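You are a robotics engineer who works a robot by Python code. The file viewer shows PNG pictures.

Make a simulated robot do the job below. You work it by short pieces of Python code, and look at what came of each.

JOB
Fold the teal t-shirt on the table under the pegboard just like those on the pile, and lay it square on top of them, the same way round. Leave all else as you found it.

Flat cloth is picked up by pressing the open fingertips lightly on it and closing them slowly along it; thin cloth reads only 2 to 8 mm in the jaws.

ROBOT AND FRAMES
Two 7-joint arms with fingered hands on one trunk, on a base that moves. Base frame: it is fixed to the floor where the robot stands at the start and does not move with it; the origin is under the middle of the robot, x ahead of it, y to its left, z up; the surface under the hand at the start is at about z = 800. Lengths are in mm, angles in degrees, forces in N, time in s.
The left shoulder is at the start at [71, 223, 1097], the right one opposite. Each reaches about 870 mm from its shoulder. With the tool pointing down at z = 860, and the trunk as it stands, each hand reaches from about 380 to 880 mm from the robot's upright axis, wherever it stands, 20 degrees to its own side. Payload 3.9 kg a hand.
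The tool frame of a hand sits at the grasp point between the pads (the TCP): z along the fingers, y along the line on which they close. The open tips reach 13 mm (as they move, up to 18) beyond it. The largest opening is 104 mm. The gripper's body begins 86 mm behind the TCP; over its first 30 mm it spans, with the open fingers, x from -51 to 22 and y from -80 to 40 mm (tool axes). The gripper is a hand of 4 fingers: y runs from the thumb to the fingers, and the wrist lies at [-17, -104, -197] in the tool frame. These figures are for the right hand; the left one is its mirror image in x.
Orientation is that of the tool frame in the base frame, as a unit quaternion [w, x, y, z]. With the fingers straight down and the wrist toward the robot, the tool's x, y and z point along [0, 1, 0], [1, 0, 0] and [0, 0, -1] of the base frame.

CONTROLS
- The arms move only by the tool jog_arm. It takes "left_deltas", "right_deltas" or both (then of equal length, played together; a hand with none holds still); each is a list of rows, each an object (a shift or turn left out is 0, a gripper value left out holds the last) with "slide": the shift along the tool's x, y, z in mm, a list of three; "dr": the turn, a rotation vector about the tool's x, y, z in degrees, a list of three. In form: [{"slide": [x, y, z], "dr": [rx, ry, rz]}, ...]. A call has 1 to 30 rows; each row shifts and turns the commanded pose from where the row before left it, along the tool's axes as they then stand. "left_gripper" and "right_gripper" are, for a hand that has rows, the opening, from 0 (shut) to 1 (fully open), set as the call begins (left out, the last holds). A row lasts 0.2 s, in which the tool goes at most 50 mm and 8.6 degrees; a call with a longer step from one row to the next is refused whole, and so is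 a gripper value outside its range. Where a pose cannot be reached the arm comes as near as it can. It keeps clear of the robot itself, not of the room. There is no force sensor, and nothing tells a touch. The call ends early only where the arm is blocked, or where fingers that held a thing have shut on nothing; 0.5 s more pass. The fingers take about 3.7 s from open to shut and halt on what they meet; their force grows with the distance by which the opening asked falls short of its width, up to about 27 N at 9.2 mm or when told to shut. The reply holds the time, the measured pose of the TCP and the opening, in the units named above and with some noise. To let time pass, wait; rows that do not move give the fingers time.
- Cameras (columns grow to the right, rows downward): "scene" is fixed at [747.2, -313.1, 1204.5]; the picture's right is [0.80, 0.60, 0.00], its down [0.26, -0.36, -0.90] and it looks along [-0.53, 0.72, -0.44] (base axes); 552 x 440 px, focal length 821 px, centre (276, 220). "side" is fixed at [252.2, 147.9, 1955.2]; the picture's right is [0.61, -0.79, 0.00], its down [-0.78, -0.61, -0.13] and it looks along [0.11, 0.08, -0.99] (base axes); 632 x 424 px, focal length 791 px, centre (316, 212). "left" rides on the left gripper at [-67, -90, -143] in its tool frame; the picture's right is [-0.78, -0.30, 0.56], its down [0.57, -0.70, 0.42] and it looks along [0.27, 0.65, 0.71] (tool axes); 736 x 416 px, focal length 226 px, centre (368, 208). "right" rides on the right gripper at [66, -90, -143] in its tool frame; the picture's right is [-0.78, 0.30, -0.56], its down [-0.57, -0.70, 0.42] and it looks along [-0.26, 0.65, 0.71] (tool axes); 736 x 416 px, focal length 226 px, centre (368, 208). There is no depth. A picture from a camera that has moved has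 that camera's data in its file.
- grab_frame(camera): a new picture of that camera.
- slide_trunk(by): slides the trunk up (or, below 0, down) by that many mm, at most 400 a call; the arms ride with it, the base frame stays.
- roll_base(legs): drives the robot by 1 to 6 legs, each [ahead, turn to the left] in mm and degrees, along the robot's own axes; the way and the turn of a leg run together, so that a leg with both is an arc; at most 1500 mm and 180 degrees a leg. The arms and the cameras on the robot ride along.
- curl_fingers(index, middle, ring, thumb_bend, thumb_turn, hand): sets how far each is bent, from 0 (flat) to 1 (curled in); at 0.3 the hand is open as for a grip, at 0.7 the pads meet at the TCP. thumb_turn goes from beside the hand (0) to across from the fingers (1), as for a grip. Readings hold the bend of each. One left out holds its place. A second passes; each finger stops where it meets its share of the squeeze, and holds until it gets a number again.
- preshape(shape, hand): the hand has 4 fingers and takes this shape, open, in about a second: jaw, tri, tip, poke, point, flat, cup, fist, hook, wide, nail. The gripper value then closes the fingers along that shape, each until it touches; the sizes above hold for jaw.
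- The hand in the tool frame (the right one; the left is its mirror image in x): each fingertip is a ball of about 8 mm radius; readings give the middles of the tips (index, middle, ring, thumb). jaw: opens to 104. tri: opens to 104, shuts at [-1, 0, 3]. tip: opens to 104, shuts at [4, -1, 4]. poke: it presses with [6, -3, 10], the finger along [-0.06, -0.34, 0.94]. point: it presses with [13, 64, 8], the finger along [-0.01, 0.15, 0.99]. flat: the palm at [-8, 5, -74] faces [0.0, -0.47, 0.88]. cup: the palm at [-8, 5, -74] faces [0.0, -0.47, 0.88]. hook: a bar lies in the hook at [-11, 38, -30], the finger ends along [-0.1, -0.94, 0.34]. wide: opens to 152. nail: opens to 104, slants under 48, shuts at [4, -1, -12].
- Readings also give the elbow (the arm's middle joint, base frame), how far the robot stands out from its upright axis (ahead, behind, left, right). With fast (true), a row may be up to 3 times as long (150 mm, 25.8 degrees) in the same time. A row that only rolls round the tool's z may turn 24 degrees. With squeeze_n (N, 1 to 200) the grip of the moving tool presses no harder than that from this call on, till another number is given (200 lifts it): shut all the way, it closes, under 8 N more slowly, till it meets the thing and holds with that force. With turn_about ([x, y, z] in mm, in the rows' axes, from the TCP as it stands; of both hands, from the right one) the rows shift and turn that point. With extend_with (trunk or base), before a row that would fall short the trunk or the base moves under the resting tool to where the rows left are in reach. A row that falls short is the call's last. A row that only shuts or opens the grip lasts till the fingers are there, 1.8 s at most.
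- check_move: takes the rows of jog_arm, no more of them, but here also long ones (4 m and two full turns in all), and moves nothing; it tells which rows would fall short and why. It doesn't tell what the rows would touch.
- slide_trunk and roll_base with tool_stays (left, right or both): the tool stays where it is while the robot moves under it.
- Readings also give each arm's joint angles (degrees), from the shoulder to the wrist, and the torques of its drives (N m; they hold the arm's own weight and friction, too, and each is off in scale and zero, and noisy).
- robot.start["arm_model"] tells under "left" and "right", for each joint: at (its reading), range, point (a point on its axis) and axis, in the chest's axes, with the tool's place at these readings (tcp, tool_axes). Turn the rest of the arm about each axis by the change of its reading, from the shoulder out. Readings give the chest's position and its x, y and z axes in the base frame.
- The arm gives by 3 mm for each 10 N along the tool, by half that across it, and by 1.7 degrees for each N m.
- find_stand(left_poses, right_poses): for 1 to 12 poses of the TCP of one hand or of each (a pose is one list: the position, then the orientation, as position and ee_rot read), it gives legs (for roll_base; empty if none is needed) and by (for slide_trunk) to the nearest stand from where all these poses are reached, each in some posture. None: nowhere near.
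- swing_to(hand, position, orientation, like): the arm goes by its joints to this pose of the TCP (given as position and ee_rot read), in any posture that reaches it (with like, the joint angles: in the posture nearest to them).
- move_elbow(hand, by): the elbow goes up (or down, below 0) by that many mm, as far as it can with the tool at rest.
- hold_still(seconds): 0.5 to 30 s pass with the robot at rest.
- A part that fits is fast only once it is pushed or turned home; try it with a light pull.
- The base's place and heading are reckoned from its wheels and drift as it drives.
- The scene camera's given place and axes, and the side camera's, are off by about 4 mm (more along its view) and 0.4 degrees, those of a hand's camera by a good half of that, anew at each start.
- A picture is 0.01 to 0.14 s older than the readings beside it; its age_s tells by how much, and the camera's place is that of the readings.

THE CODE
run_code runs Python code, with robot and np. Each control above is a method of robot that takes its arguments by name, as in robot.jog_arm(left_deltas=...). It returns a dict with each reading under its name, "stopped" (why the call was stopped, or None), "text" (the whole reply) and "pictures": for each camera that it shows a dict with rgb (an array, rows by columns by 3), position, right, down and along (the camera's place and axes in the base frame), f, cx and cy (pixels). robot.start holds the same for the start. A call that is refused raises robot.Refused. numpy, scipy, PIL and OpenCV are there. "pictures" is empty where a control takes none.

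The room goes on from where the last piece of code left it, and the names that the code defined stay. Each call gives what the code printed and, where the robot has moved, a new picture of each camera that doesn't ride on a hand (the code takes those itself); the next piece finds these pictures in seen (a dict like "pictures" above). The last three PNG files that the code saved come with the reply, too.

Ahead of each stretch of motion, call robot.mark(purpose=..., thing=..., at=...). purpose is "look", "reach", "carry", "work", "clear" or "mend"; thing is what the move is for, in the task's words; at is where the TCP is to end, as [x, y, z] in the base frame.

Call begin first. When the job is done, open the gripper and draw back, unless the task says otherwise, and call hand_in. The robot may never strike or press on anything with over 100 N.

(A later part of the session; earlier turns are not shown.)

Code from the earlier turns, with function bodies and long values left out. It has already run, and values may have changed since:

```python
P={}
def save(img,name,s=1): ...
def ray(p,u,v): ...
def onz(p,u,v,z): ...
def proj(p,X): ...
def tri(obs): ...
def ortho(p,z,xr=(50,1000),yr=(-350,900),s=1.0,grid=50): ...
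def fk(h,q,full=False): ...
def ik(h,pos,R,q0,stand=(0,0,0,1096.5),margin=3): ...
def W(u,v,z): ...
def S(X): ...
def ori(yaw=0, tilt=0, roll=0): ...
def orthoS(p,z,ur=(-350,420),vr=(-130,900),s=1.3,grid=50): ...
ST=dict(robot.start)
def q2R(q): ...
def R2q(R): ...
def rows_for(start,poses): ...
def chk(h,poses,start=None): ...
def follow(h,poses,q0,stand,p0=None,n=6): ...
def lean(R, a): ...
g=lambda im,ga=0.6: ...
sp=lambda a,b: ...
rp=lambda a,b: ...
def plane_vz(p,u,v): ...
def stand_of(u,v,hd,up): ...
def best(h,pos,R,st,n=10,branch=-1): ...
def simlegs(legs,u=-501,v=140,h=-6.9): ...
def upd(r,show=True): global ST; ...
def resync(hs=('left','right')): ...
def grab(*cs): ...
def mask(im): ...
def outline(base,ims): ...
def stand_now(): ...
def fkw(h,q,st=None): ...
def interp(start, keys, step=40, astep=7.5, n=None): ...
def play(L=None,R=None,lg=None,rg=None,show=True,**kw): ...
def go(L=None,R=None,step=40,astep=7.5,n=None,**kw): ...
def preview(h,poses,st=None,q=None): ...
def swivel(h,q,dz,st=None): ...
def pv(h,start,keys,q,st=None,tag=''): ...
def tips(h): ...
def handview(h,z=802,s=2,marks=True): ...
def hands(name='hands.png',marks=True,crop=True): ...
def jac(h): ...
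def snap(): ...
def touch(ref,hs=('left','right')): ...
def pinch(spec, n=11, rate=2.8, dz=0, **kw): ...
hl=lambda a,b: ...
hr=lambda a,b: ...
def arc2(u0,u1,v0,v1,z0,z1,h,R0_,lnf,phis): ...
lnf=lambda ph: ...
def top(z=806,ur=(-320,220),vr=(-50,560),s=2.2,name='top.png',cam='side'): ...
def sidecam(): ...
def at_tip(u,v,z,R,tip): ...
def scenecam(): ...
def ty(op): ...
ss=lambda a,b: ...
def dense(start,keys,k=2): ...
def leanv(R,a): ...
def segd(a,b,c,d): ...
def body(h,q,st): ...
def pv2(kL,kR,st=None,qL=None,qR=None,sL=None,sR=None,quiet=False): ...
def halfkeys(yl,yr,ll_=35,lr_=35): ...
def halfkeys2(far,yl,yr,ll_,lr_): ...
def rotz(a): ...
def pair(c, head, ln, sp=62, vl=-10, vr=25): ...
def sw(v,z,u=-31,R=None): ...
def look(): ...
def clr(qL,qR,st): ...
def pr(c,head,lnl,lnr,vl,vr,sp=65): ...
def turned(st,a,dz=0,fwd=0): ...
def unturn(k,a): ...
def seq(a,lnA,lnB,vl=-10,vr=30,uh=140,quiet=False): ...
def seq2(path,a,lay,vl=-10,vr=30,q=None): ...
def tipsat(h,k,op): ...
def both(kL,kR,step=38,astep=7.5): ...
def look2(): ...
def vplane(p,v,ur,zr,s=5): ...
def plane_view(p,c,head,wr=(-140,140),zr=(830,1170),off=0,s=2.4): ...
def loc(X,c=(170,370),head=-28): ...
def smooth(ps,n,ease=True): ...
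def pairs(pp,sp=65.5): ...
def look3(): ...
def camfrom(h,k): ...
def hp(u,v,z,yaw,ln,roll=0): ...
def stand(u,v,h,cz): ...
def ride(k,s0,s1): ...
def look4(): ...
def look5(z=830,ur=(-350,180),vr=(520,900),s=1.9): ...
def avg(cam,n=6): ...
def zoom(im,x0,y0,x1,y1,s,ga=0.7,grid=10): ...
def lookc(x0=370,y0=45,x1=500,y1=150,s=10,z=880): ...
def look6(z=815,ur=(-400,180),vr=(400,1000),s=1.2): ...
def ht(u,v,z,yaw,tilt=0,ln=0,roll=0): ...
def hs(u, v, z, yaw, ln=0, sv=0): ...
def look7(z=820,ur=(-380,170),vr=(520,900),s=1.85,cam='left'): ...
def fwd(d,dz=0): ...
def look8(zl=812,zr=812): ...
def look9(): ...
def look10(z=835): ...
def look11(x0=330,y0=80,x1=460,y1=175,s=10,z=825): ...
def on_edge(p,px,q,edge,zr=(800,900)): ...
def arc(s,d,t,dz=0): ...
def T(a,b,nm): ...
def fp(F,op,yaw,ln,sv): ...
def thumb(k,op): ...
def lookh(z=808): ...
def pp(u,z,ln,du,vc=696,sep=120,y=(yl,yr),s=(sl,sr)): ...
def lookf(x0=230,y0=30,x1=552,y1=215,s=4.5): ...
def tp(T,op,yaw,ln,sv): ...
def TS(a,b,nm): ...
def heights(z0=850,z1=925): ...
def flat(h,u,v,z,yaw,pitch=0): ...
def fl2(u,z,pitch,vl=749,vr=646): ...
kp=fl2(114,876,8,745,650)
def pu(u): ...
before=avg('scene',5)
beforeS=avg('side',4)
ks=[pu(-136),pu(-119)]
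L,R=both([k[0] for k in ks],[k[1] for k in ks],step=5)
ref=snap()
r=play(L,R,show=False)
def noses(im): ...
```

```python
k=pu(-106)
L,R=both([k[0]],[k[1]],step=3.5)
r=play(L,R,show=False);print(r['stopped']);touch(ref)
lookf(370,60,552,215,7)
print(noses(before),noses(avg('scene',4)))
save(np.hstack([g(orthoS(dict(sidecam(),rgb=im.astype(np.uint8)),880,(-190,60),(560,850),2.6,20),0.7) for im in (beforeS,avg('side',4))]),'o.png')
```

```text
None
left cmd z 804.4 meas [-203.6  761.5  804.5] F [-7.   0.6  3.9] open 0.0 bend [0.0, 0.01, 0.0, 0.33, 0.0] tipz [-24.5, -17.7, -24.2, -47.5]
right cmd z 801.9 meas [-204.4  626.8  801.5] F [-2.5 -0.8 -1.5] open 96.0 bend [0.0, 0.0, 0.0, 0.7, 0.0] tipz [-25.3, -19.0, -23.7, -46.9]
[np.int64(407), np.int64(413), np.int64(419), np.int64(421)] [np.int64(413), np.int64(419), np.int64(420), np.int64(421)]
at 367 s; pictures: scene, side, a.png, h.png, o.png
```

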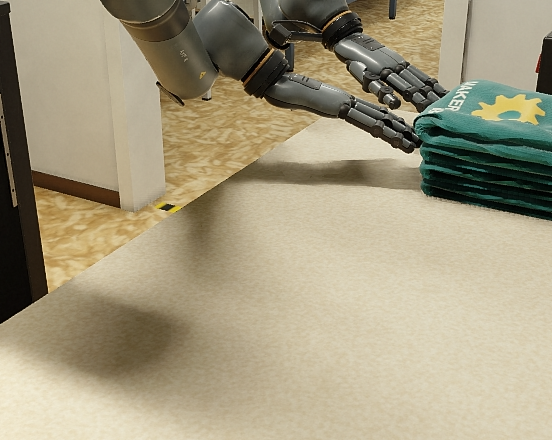

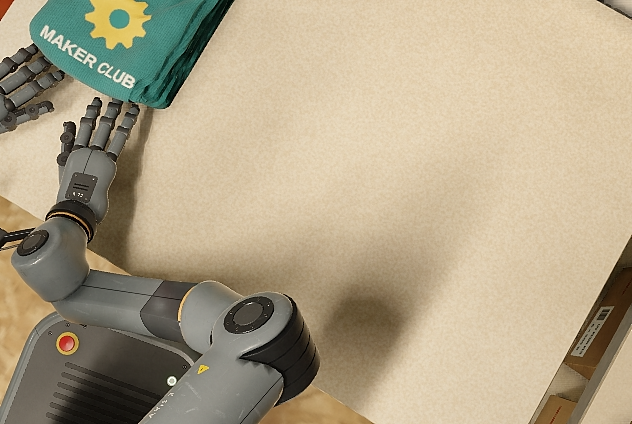

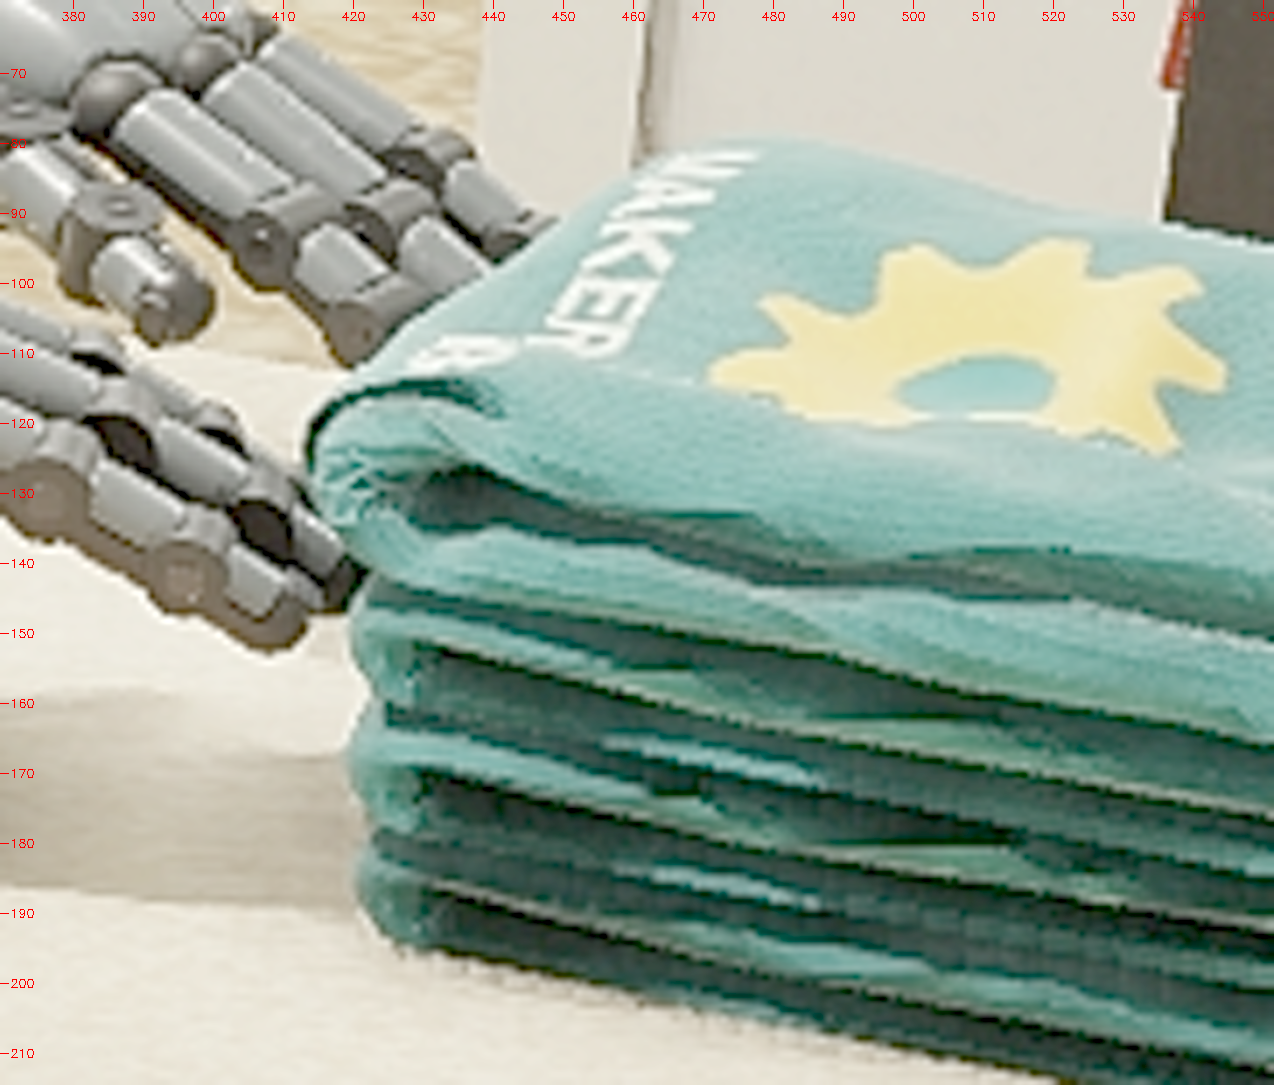

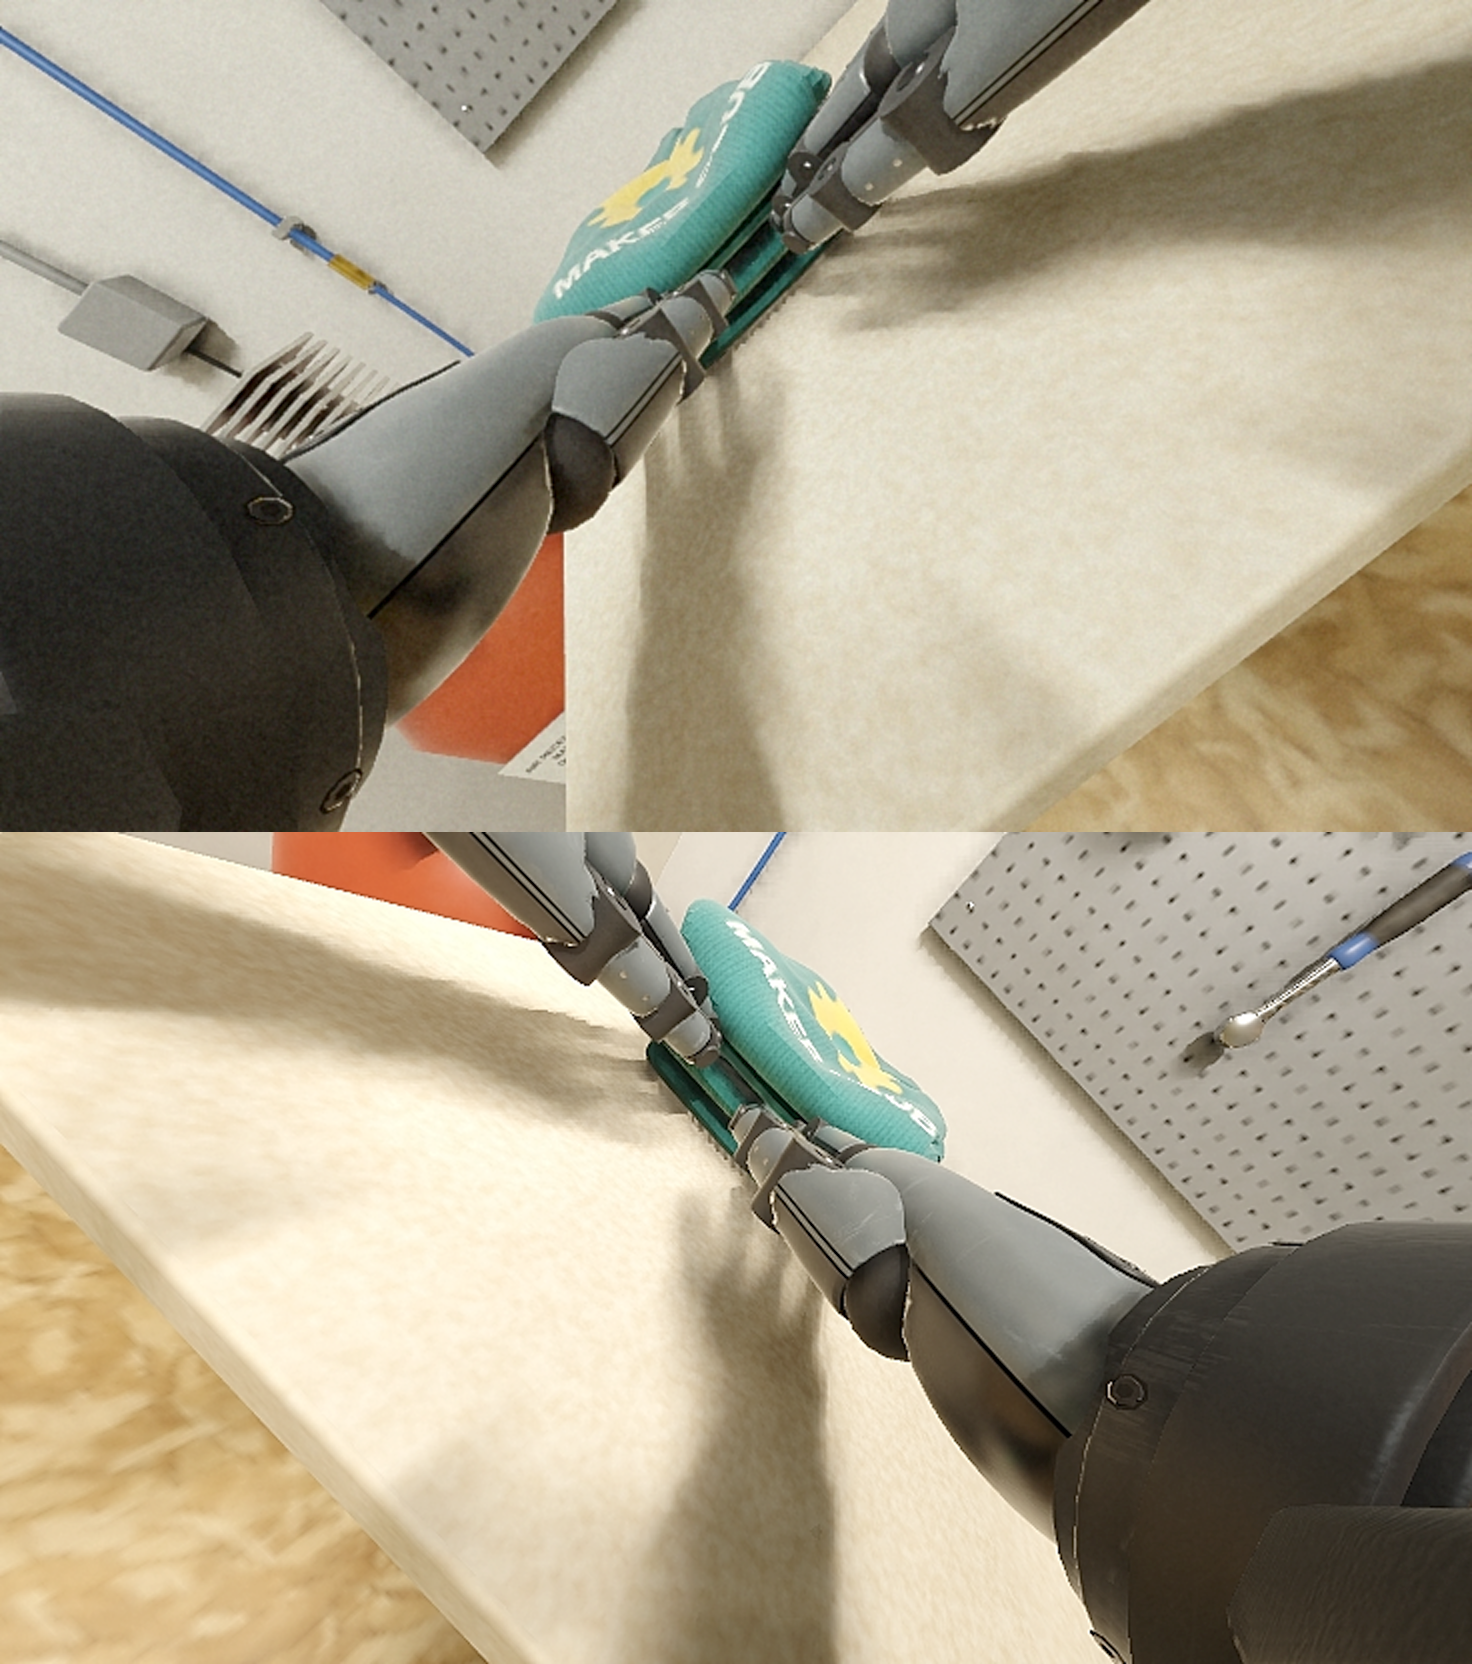

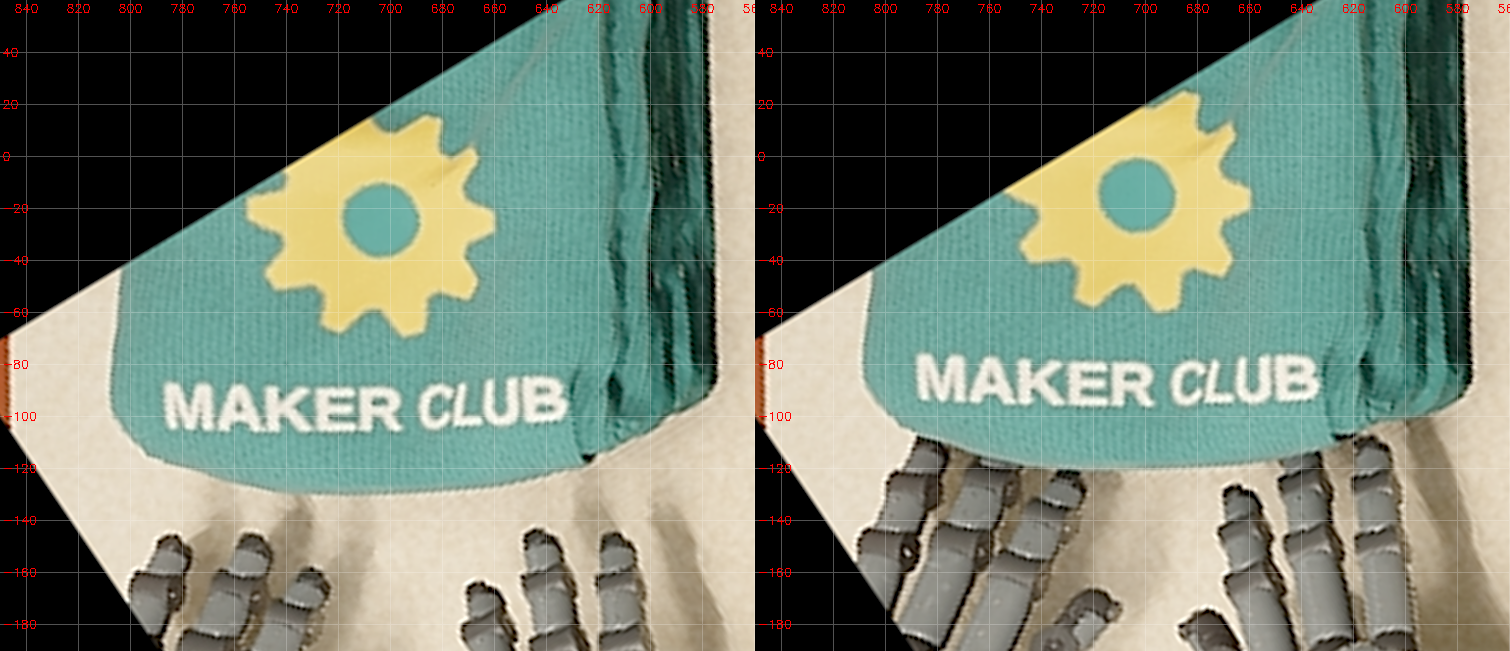

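```python
k=pu(-97)
L,R=both([k[0]],[k[1]],step=3.1)
r=play(L,R,show=False);print(r['stopped']);touch(ref)
print(noses(avg('scene',4)))
lookf(370,60,552,215,7)
st0=robot.start['pictures']['side']['rgb']
save(np.hstack([g(orthoS(dict(sidecam(),rgb=im.astype(np.uint8)),z,(-190,60),(560,850),2.6,20),0.7) for im,z in ((st0,857),(avg('side',4),885))]),'o.png')
```

```text
None
left cmd z 804.4 meas [-194.4  760.9  804.9] F [-4.  -0.4  0.3] open 0.0 bend [0.0, 0.0, 0.0, 0.33, 0.0] tipz [-24.5, -20.2, -24.2, -47.5]
right cmd z 801.9 meas [-195.2  626.6  801.7] F [-4.4 -3.1  0.3] open 96.0 bend [0.0, 0.0, 0.0, 0.7, 0.0] tipz [-25.3, -18.7, -23.7, -46.9]
[np.int64(418), np.int64(425), np.int64(420), np.int64(421)]
at 368 s; pictures: scene, side, a.png, h.png, o.png
```

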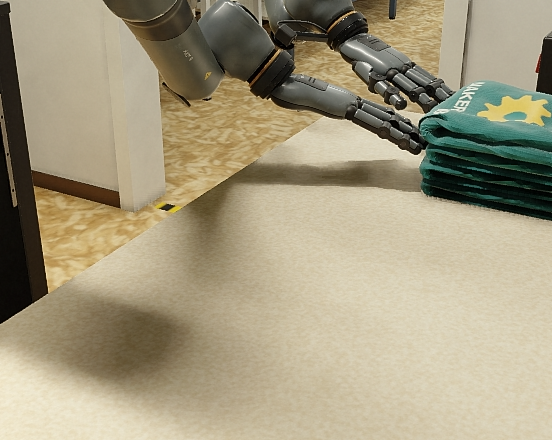

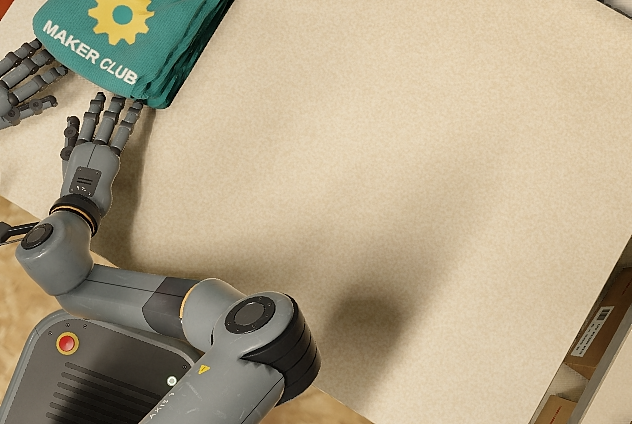

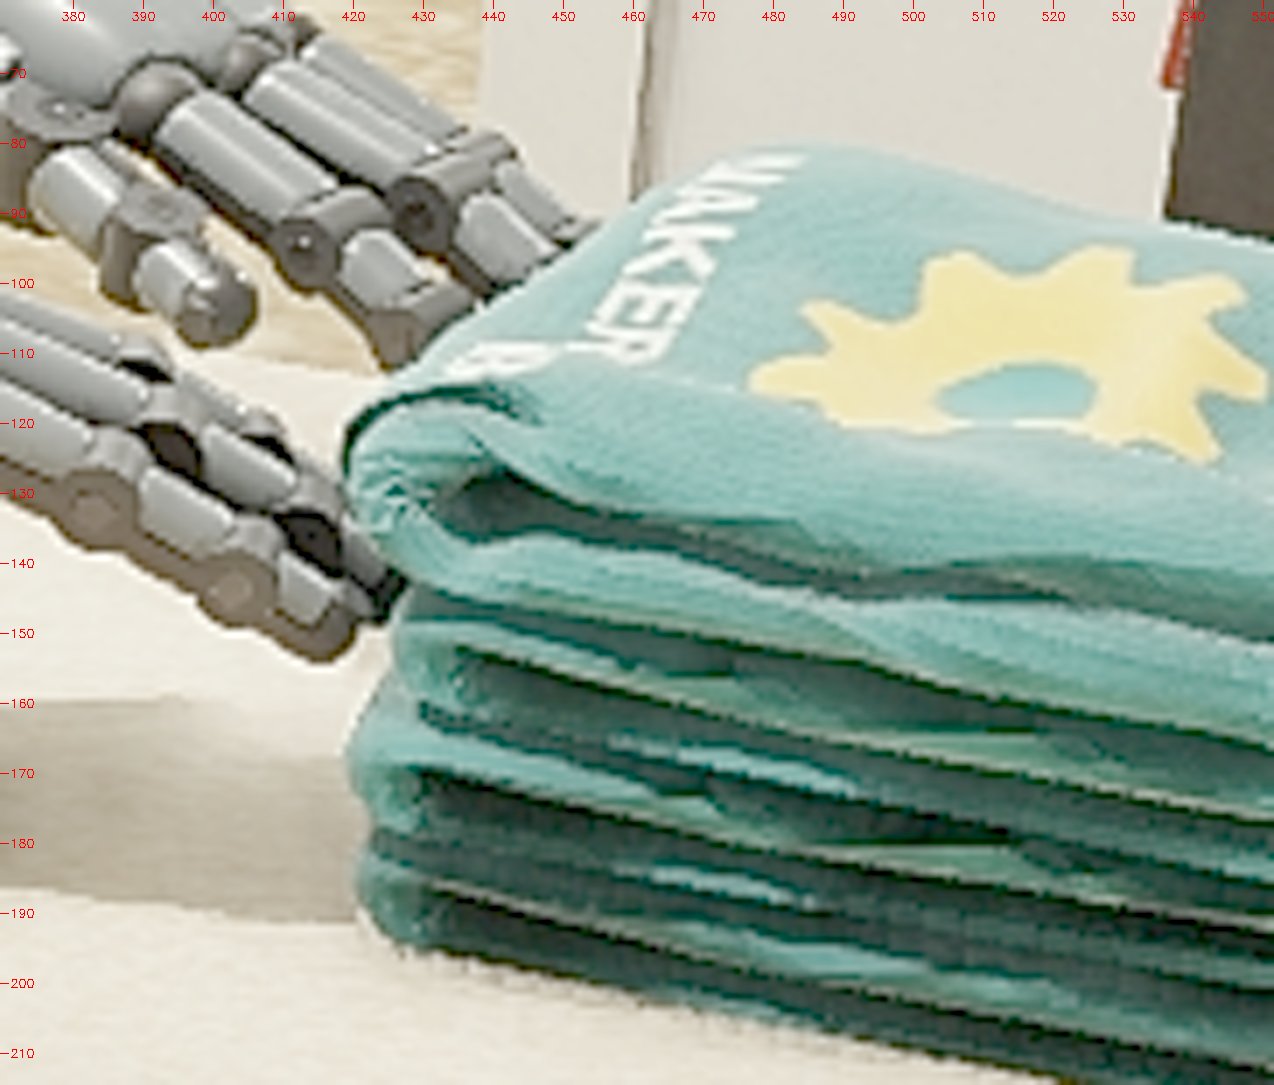

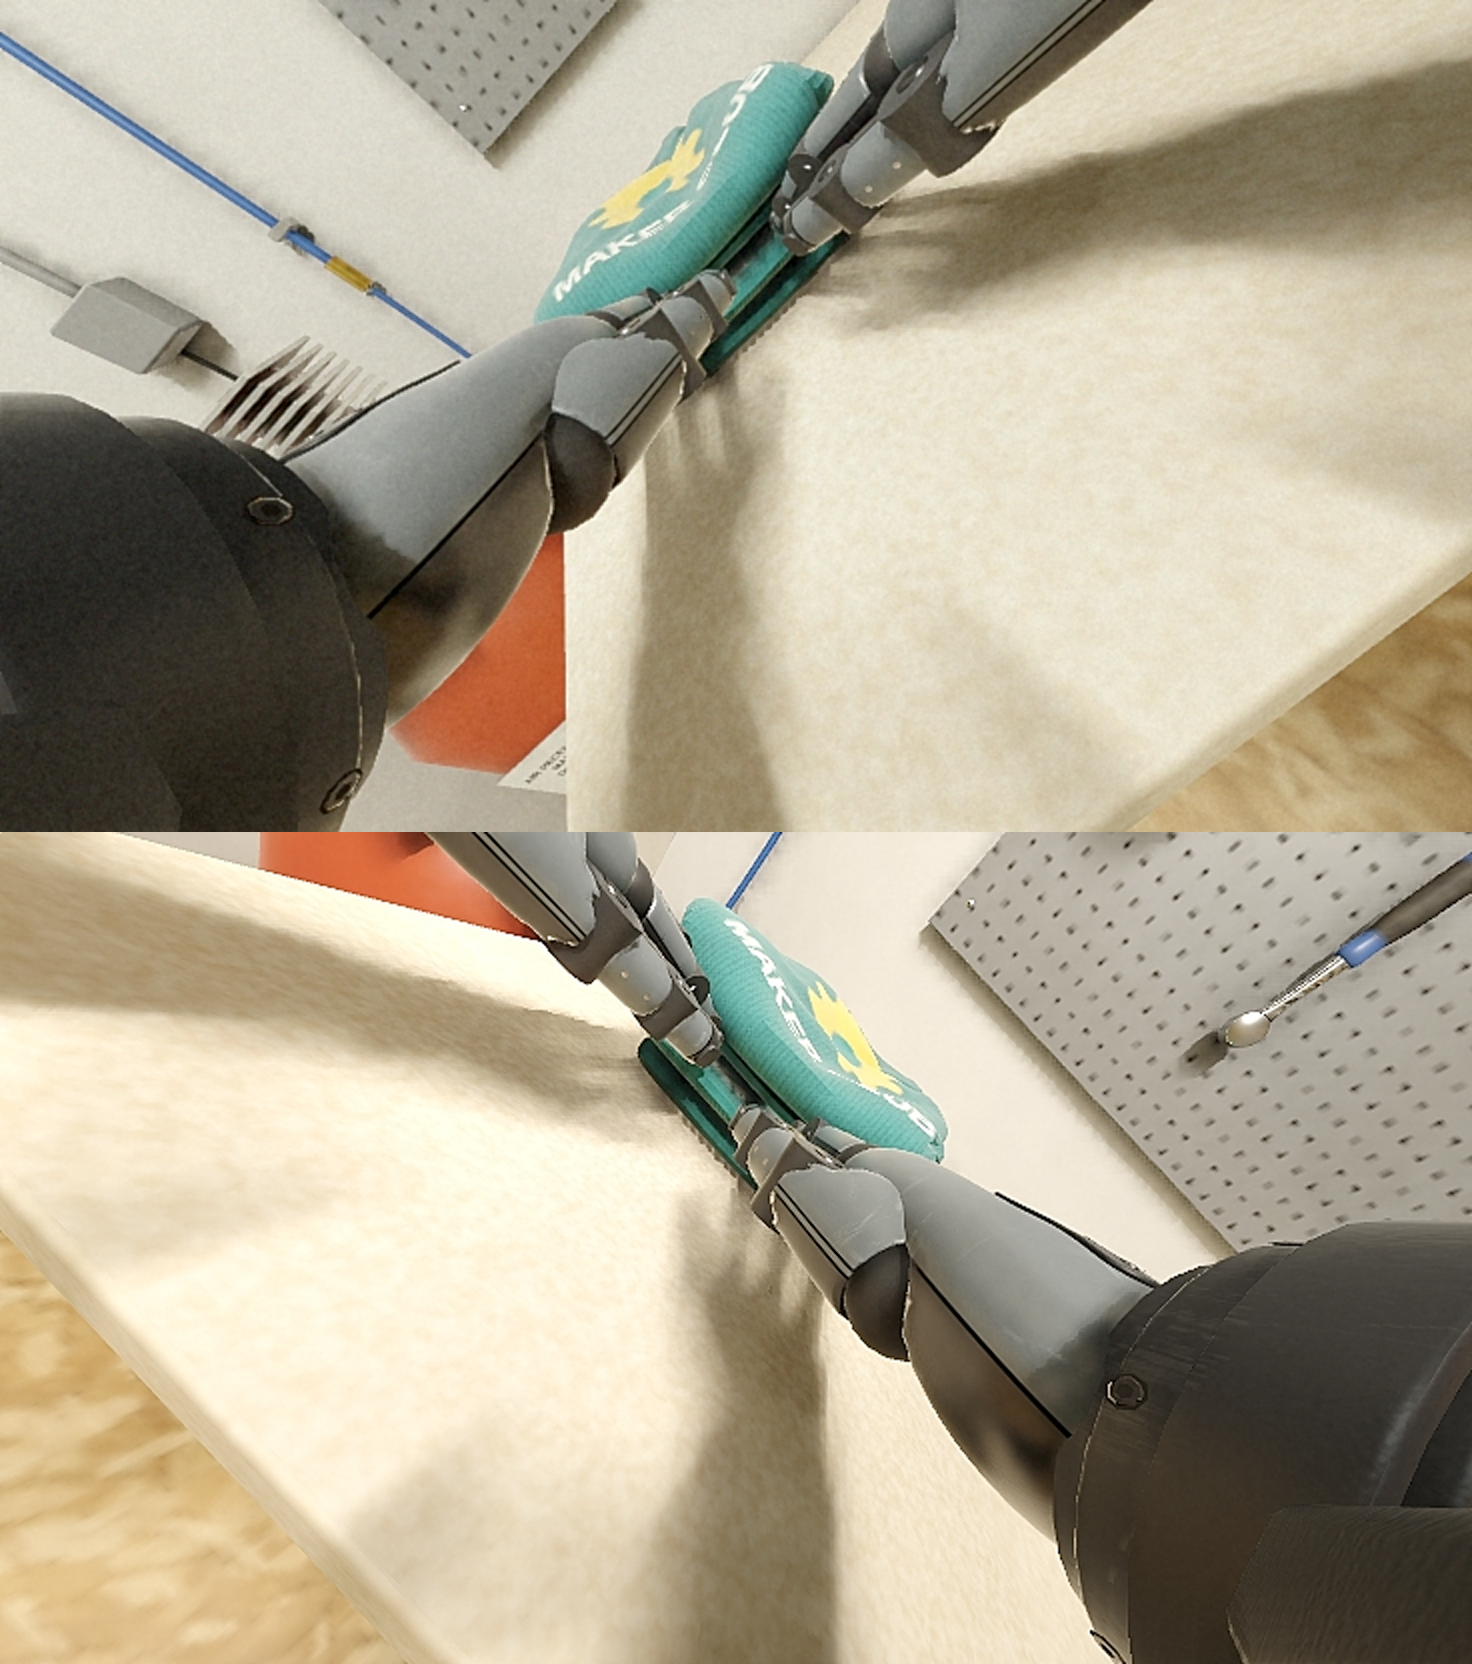

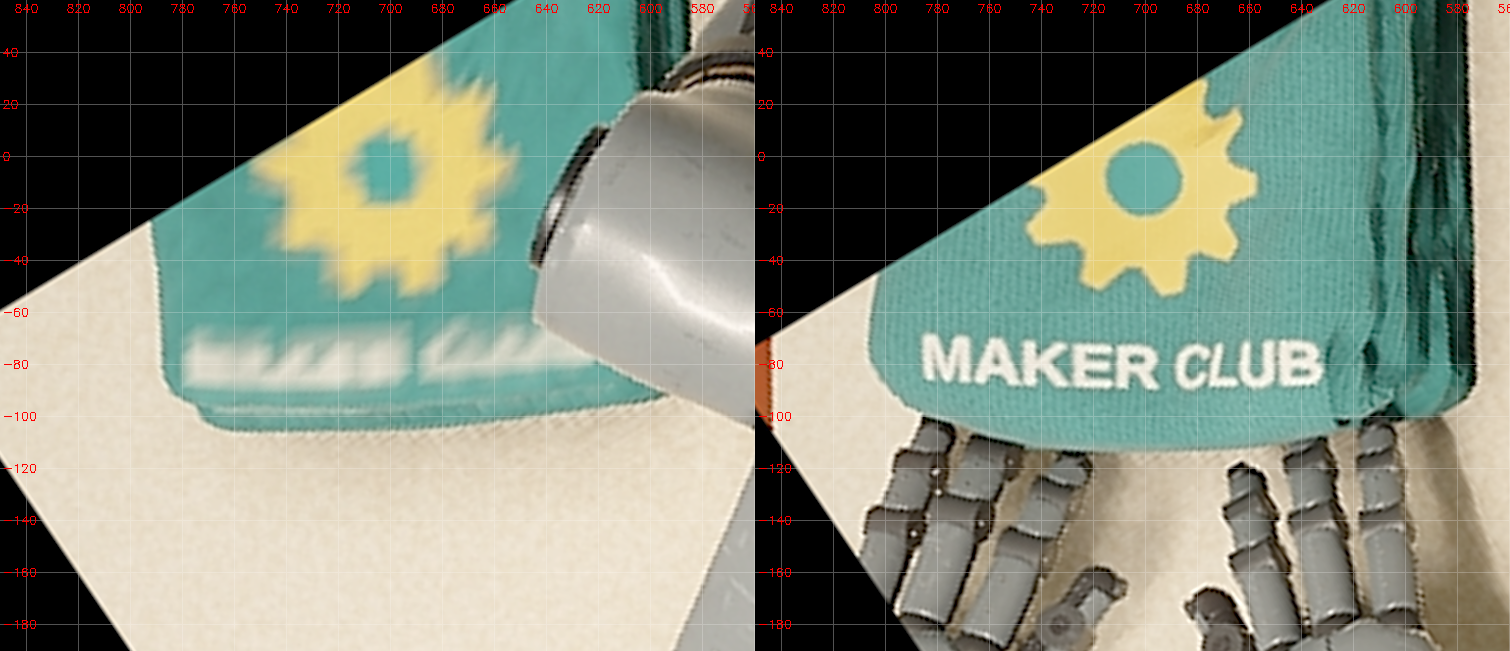

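```python
k1=(flat('left',-140,750,847,-14,15),flat('right',-141,645,845,18,15))
k2=(flat('left',-165,765,900,-12,22),flat('right',-165,628,900,17,22))
k3=(hs(-265,800,1015,-6,-8,0),hs(-262,570,1015,16,-8,0))
ks=[k1,k2,k3]
pv2([k[0] for k in ks],[k[1] for k in ks])
```

```text
[-238.  763.  805.] [-238.  625.  803.] err 0 0 marg (34, 4) (33, 3) clear 35 elL [-607. 1014. 1133.] elR [-286.  272. 1137.] minv 271
[-268.  775.  870.] [-266.  609.  870.] err 0 0 marg (15, 4) (19, 4) clear 41 elL [-604. 1041. 1205.] elR [-275.  247. 1173.] minv 247
[-265.  800. 1015.] [-262.  570. 1015.] err 0 0 marg (3, 4) (3, 4) clear 60 elL [-619.  945. 1049.] elR [-364.  212. 1072.] minv 186
at 368 s; pictures: none, as the robot has not moved
```

```python
k2=(flat('left',-152,762,890,-12,21),flat('right',-152,631,890,17,21))
k3=(hs(-235,825,945,-6,0,0),hs(-232,555,945,14,0,0))
ks=[k1,k2,k3]
pv2([k[0] for k in ks],[k[1] for k in ks])
robot.mark(purpose='clear',thing='pile of folded t-shirts',at=((k3[0][0]+k3[1][0])/2).tolist())
L,R=both([k[0] for k in ks],[k[1] for k in ks],step=22)
r=play(L,R,lg=1.0,rg=1.0,show=True);print(r['stopped'])
lookf(370,60,552,215,7)
save(np.hstack([g(orthoS(p,882,(-170,190),(560,850),1.9,20),0.7) for p in (P['left'],P['right'],sidecam())]),'o.png')
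for h in('left','right'):print(h,[S(t).round().tolist() for t in tips(h)])
```

```text
[-238.  763.  805.] [-238.  625.  803.] err 0 0 marg (34, 4) (33, 3) clear 35 elL [-607. 1014. 1133.] elR [-286.  272. 1137.] minv 271
[-254.  772.  858.] [-253.  612.  858.] err 0 0 marg (19, 4) (23, 4) clear 41 elL [-597. 1037. 1190.] elR [-275.  250. 1170.] minv 250
[-235.  825.  945.] [-232.  555.  945.] err 0 0 marg (9, 4) (6, 4) clear 67 elL [-594. 1049. 1275.] elR [-282.  183. 1246.] minv 183
t 370.6 stopped None
left uvz [-234.9  824.3  945.8] open 0.0 q [40.5, 89.3, -74.8, 135.1, 25.0, -41.6, 70.0] elbow [-594. 1049. 1275.]
right uvz [-232.7  555.   945.5] open 96.0 q [68.8, 59.0, -101.6, 138.2, 19.3, -76.7, 108.9] elbow [-282.  183. 1248.]
None
left [[-142.0, 797.0, 971.0], [-129.0, 825.0, 965.0], [-134.0, 853.0, 970.0], [-184.0, 778.0, 993.0]]
right [[-144.0, 595.0, 971.0], [-128.0, 569.0, 964.0], [-129.0, 540.0, 968.0], [-188.0, 608.0, 993.0]]
at 371 s; pictures: scene, side, a.png, h.png, o.png
```

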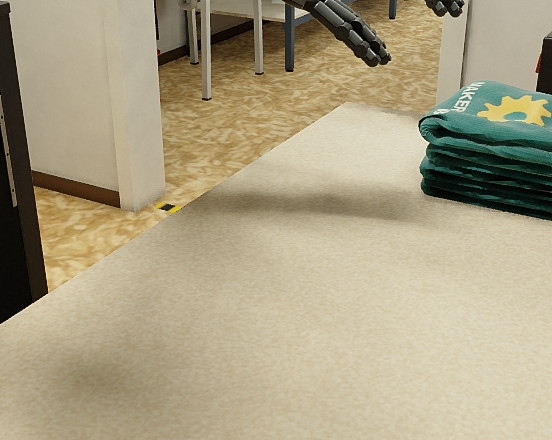

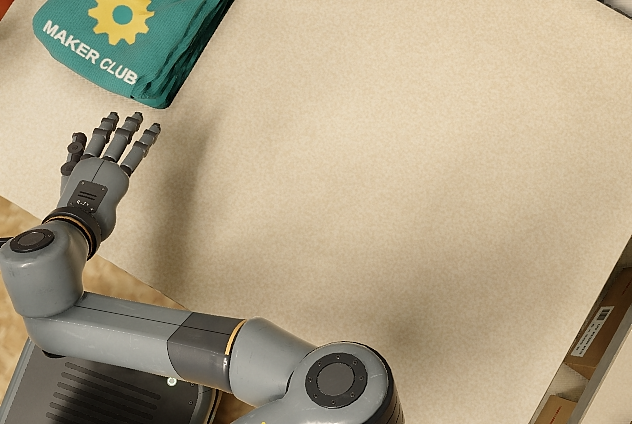

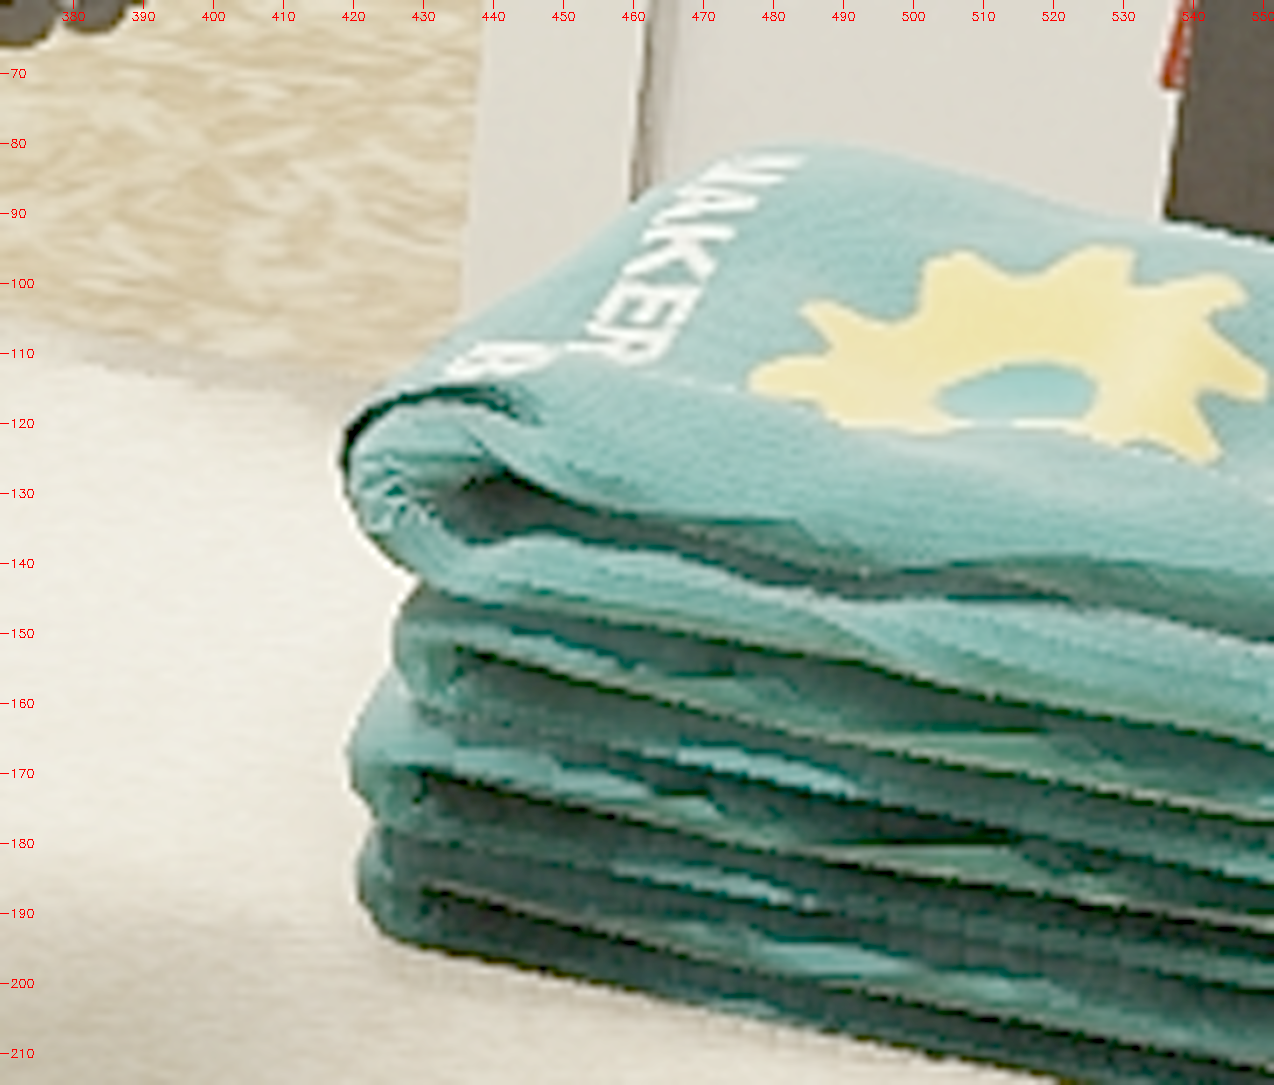

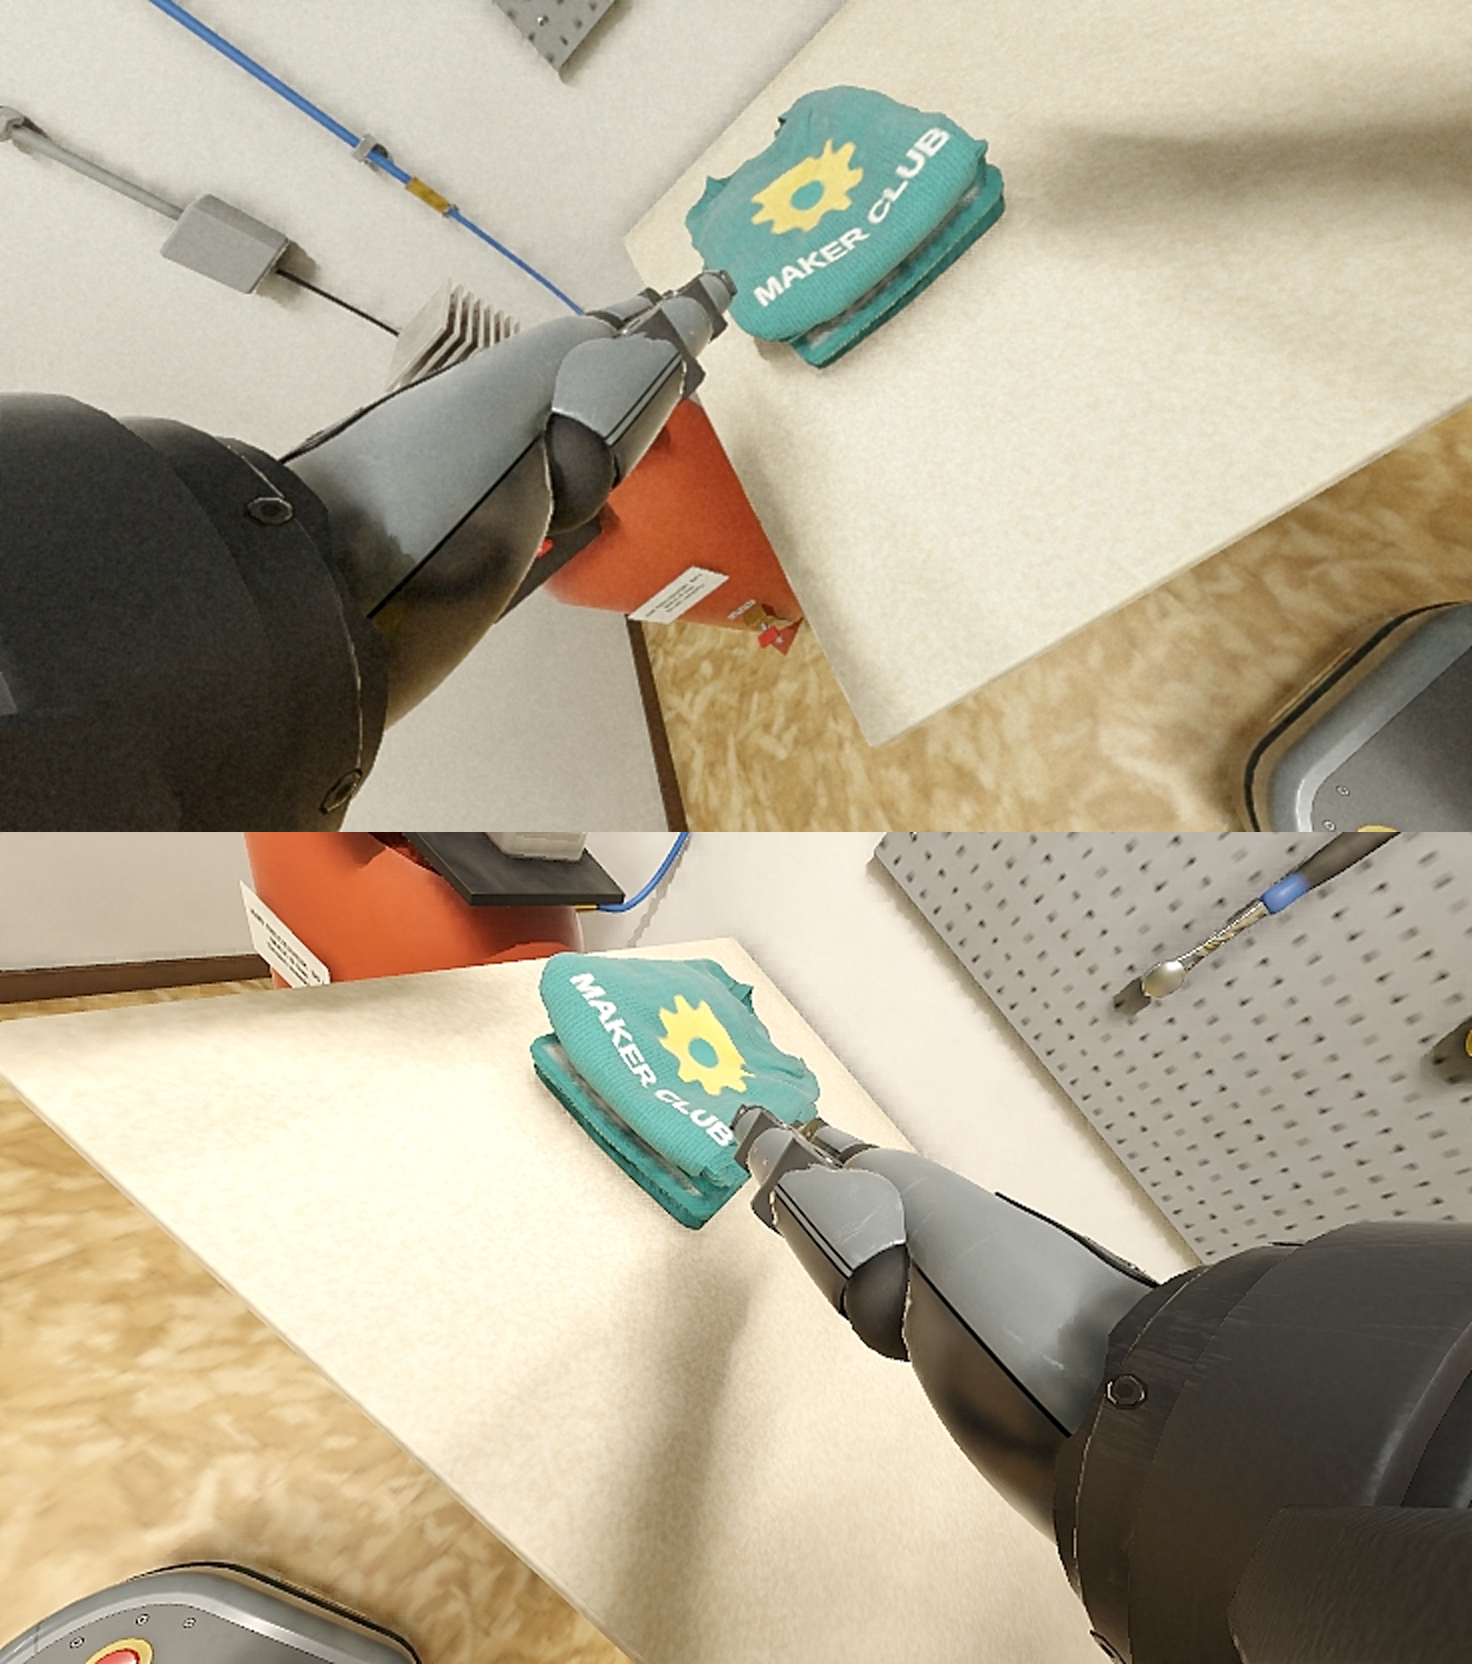

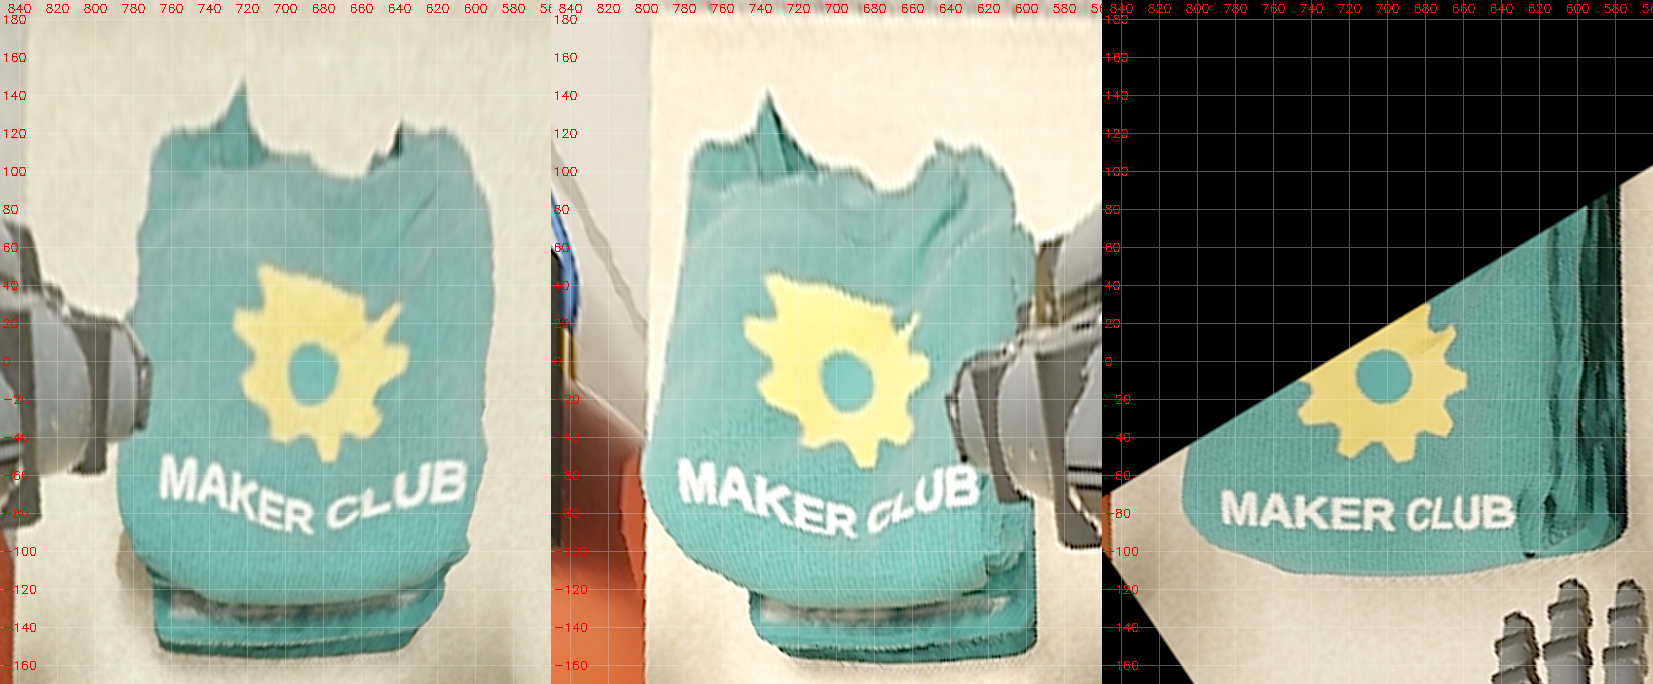

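```python
robot.mark(purpose='clear',thing='pile of folded t-shirts',at=(np.array(ST['right_position'])+[0,0,90]).tolist())
r=robot.slide_trunk(by=90);upd(r,False);resync();print(r['stopped'],stand_now())
grab('scene','left','right','side')
save(np.hstack([g(orthoS(p,880,(-170,190),(560,850),1.9,20),0.7) for p in (P['left'],P['right'],sidecam())]),'o.png')
s0=robot.start['pictures']
save(np.vstack([np.hstack([s0['scene']['rgb'][:424],s0['side']['rgb']]),np.hstack([P['scene']['rgb'][:424],P['side']['rgb']])]),'a.png')
save(g(np.vstack([handview('left',marks=False),handview('right',marks=False)]),0.8),'h.png')
for h in('left','right'):print(h,[S(t).round().tolist() for t in tips(h)])
```

```text
None (-204.9, 365.4, np.float64(17.764535447577998), 1363.2)
left [[-143.0, 797.0, 1059.0], [-130.0, 824.0, 1053.0], [-135.0, 852.0, 1058.0], [-185.0, 778.0, 1081.0]]
right [[-145.0, 595.0, 1060.0], [-128.0, 569.0, 1053.0], [-129.0, 540.0, 1057.0], [-188.0, 608.0, 1081.0]]
at 372 s; pictures: scene, side, o.png, a.png, h.png
```

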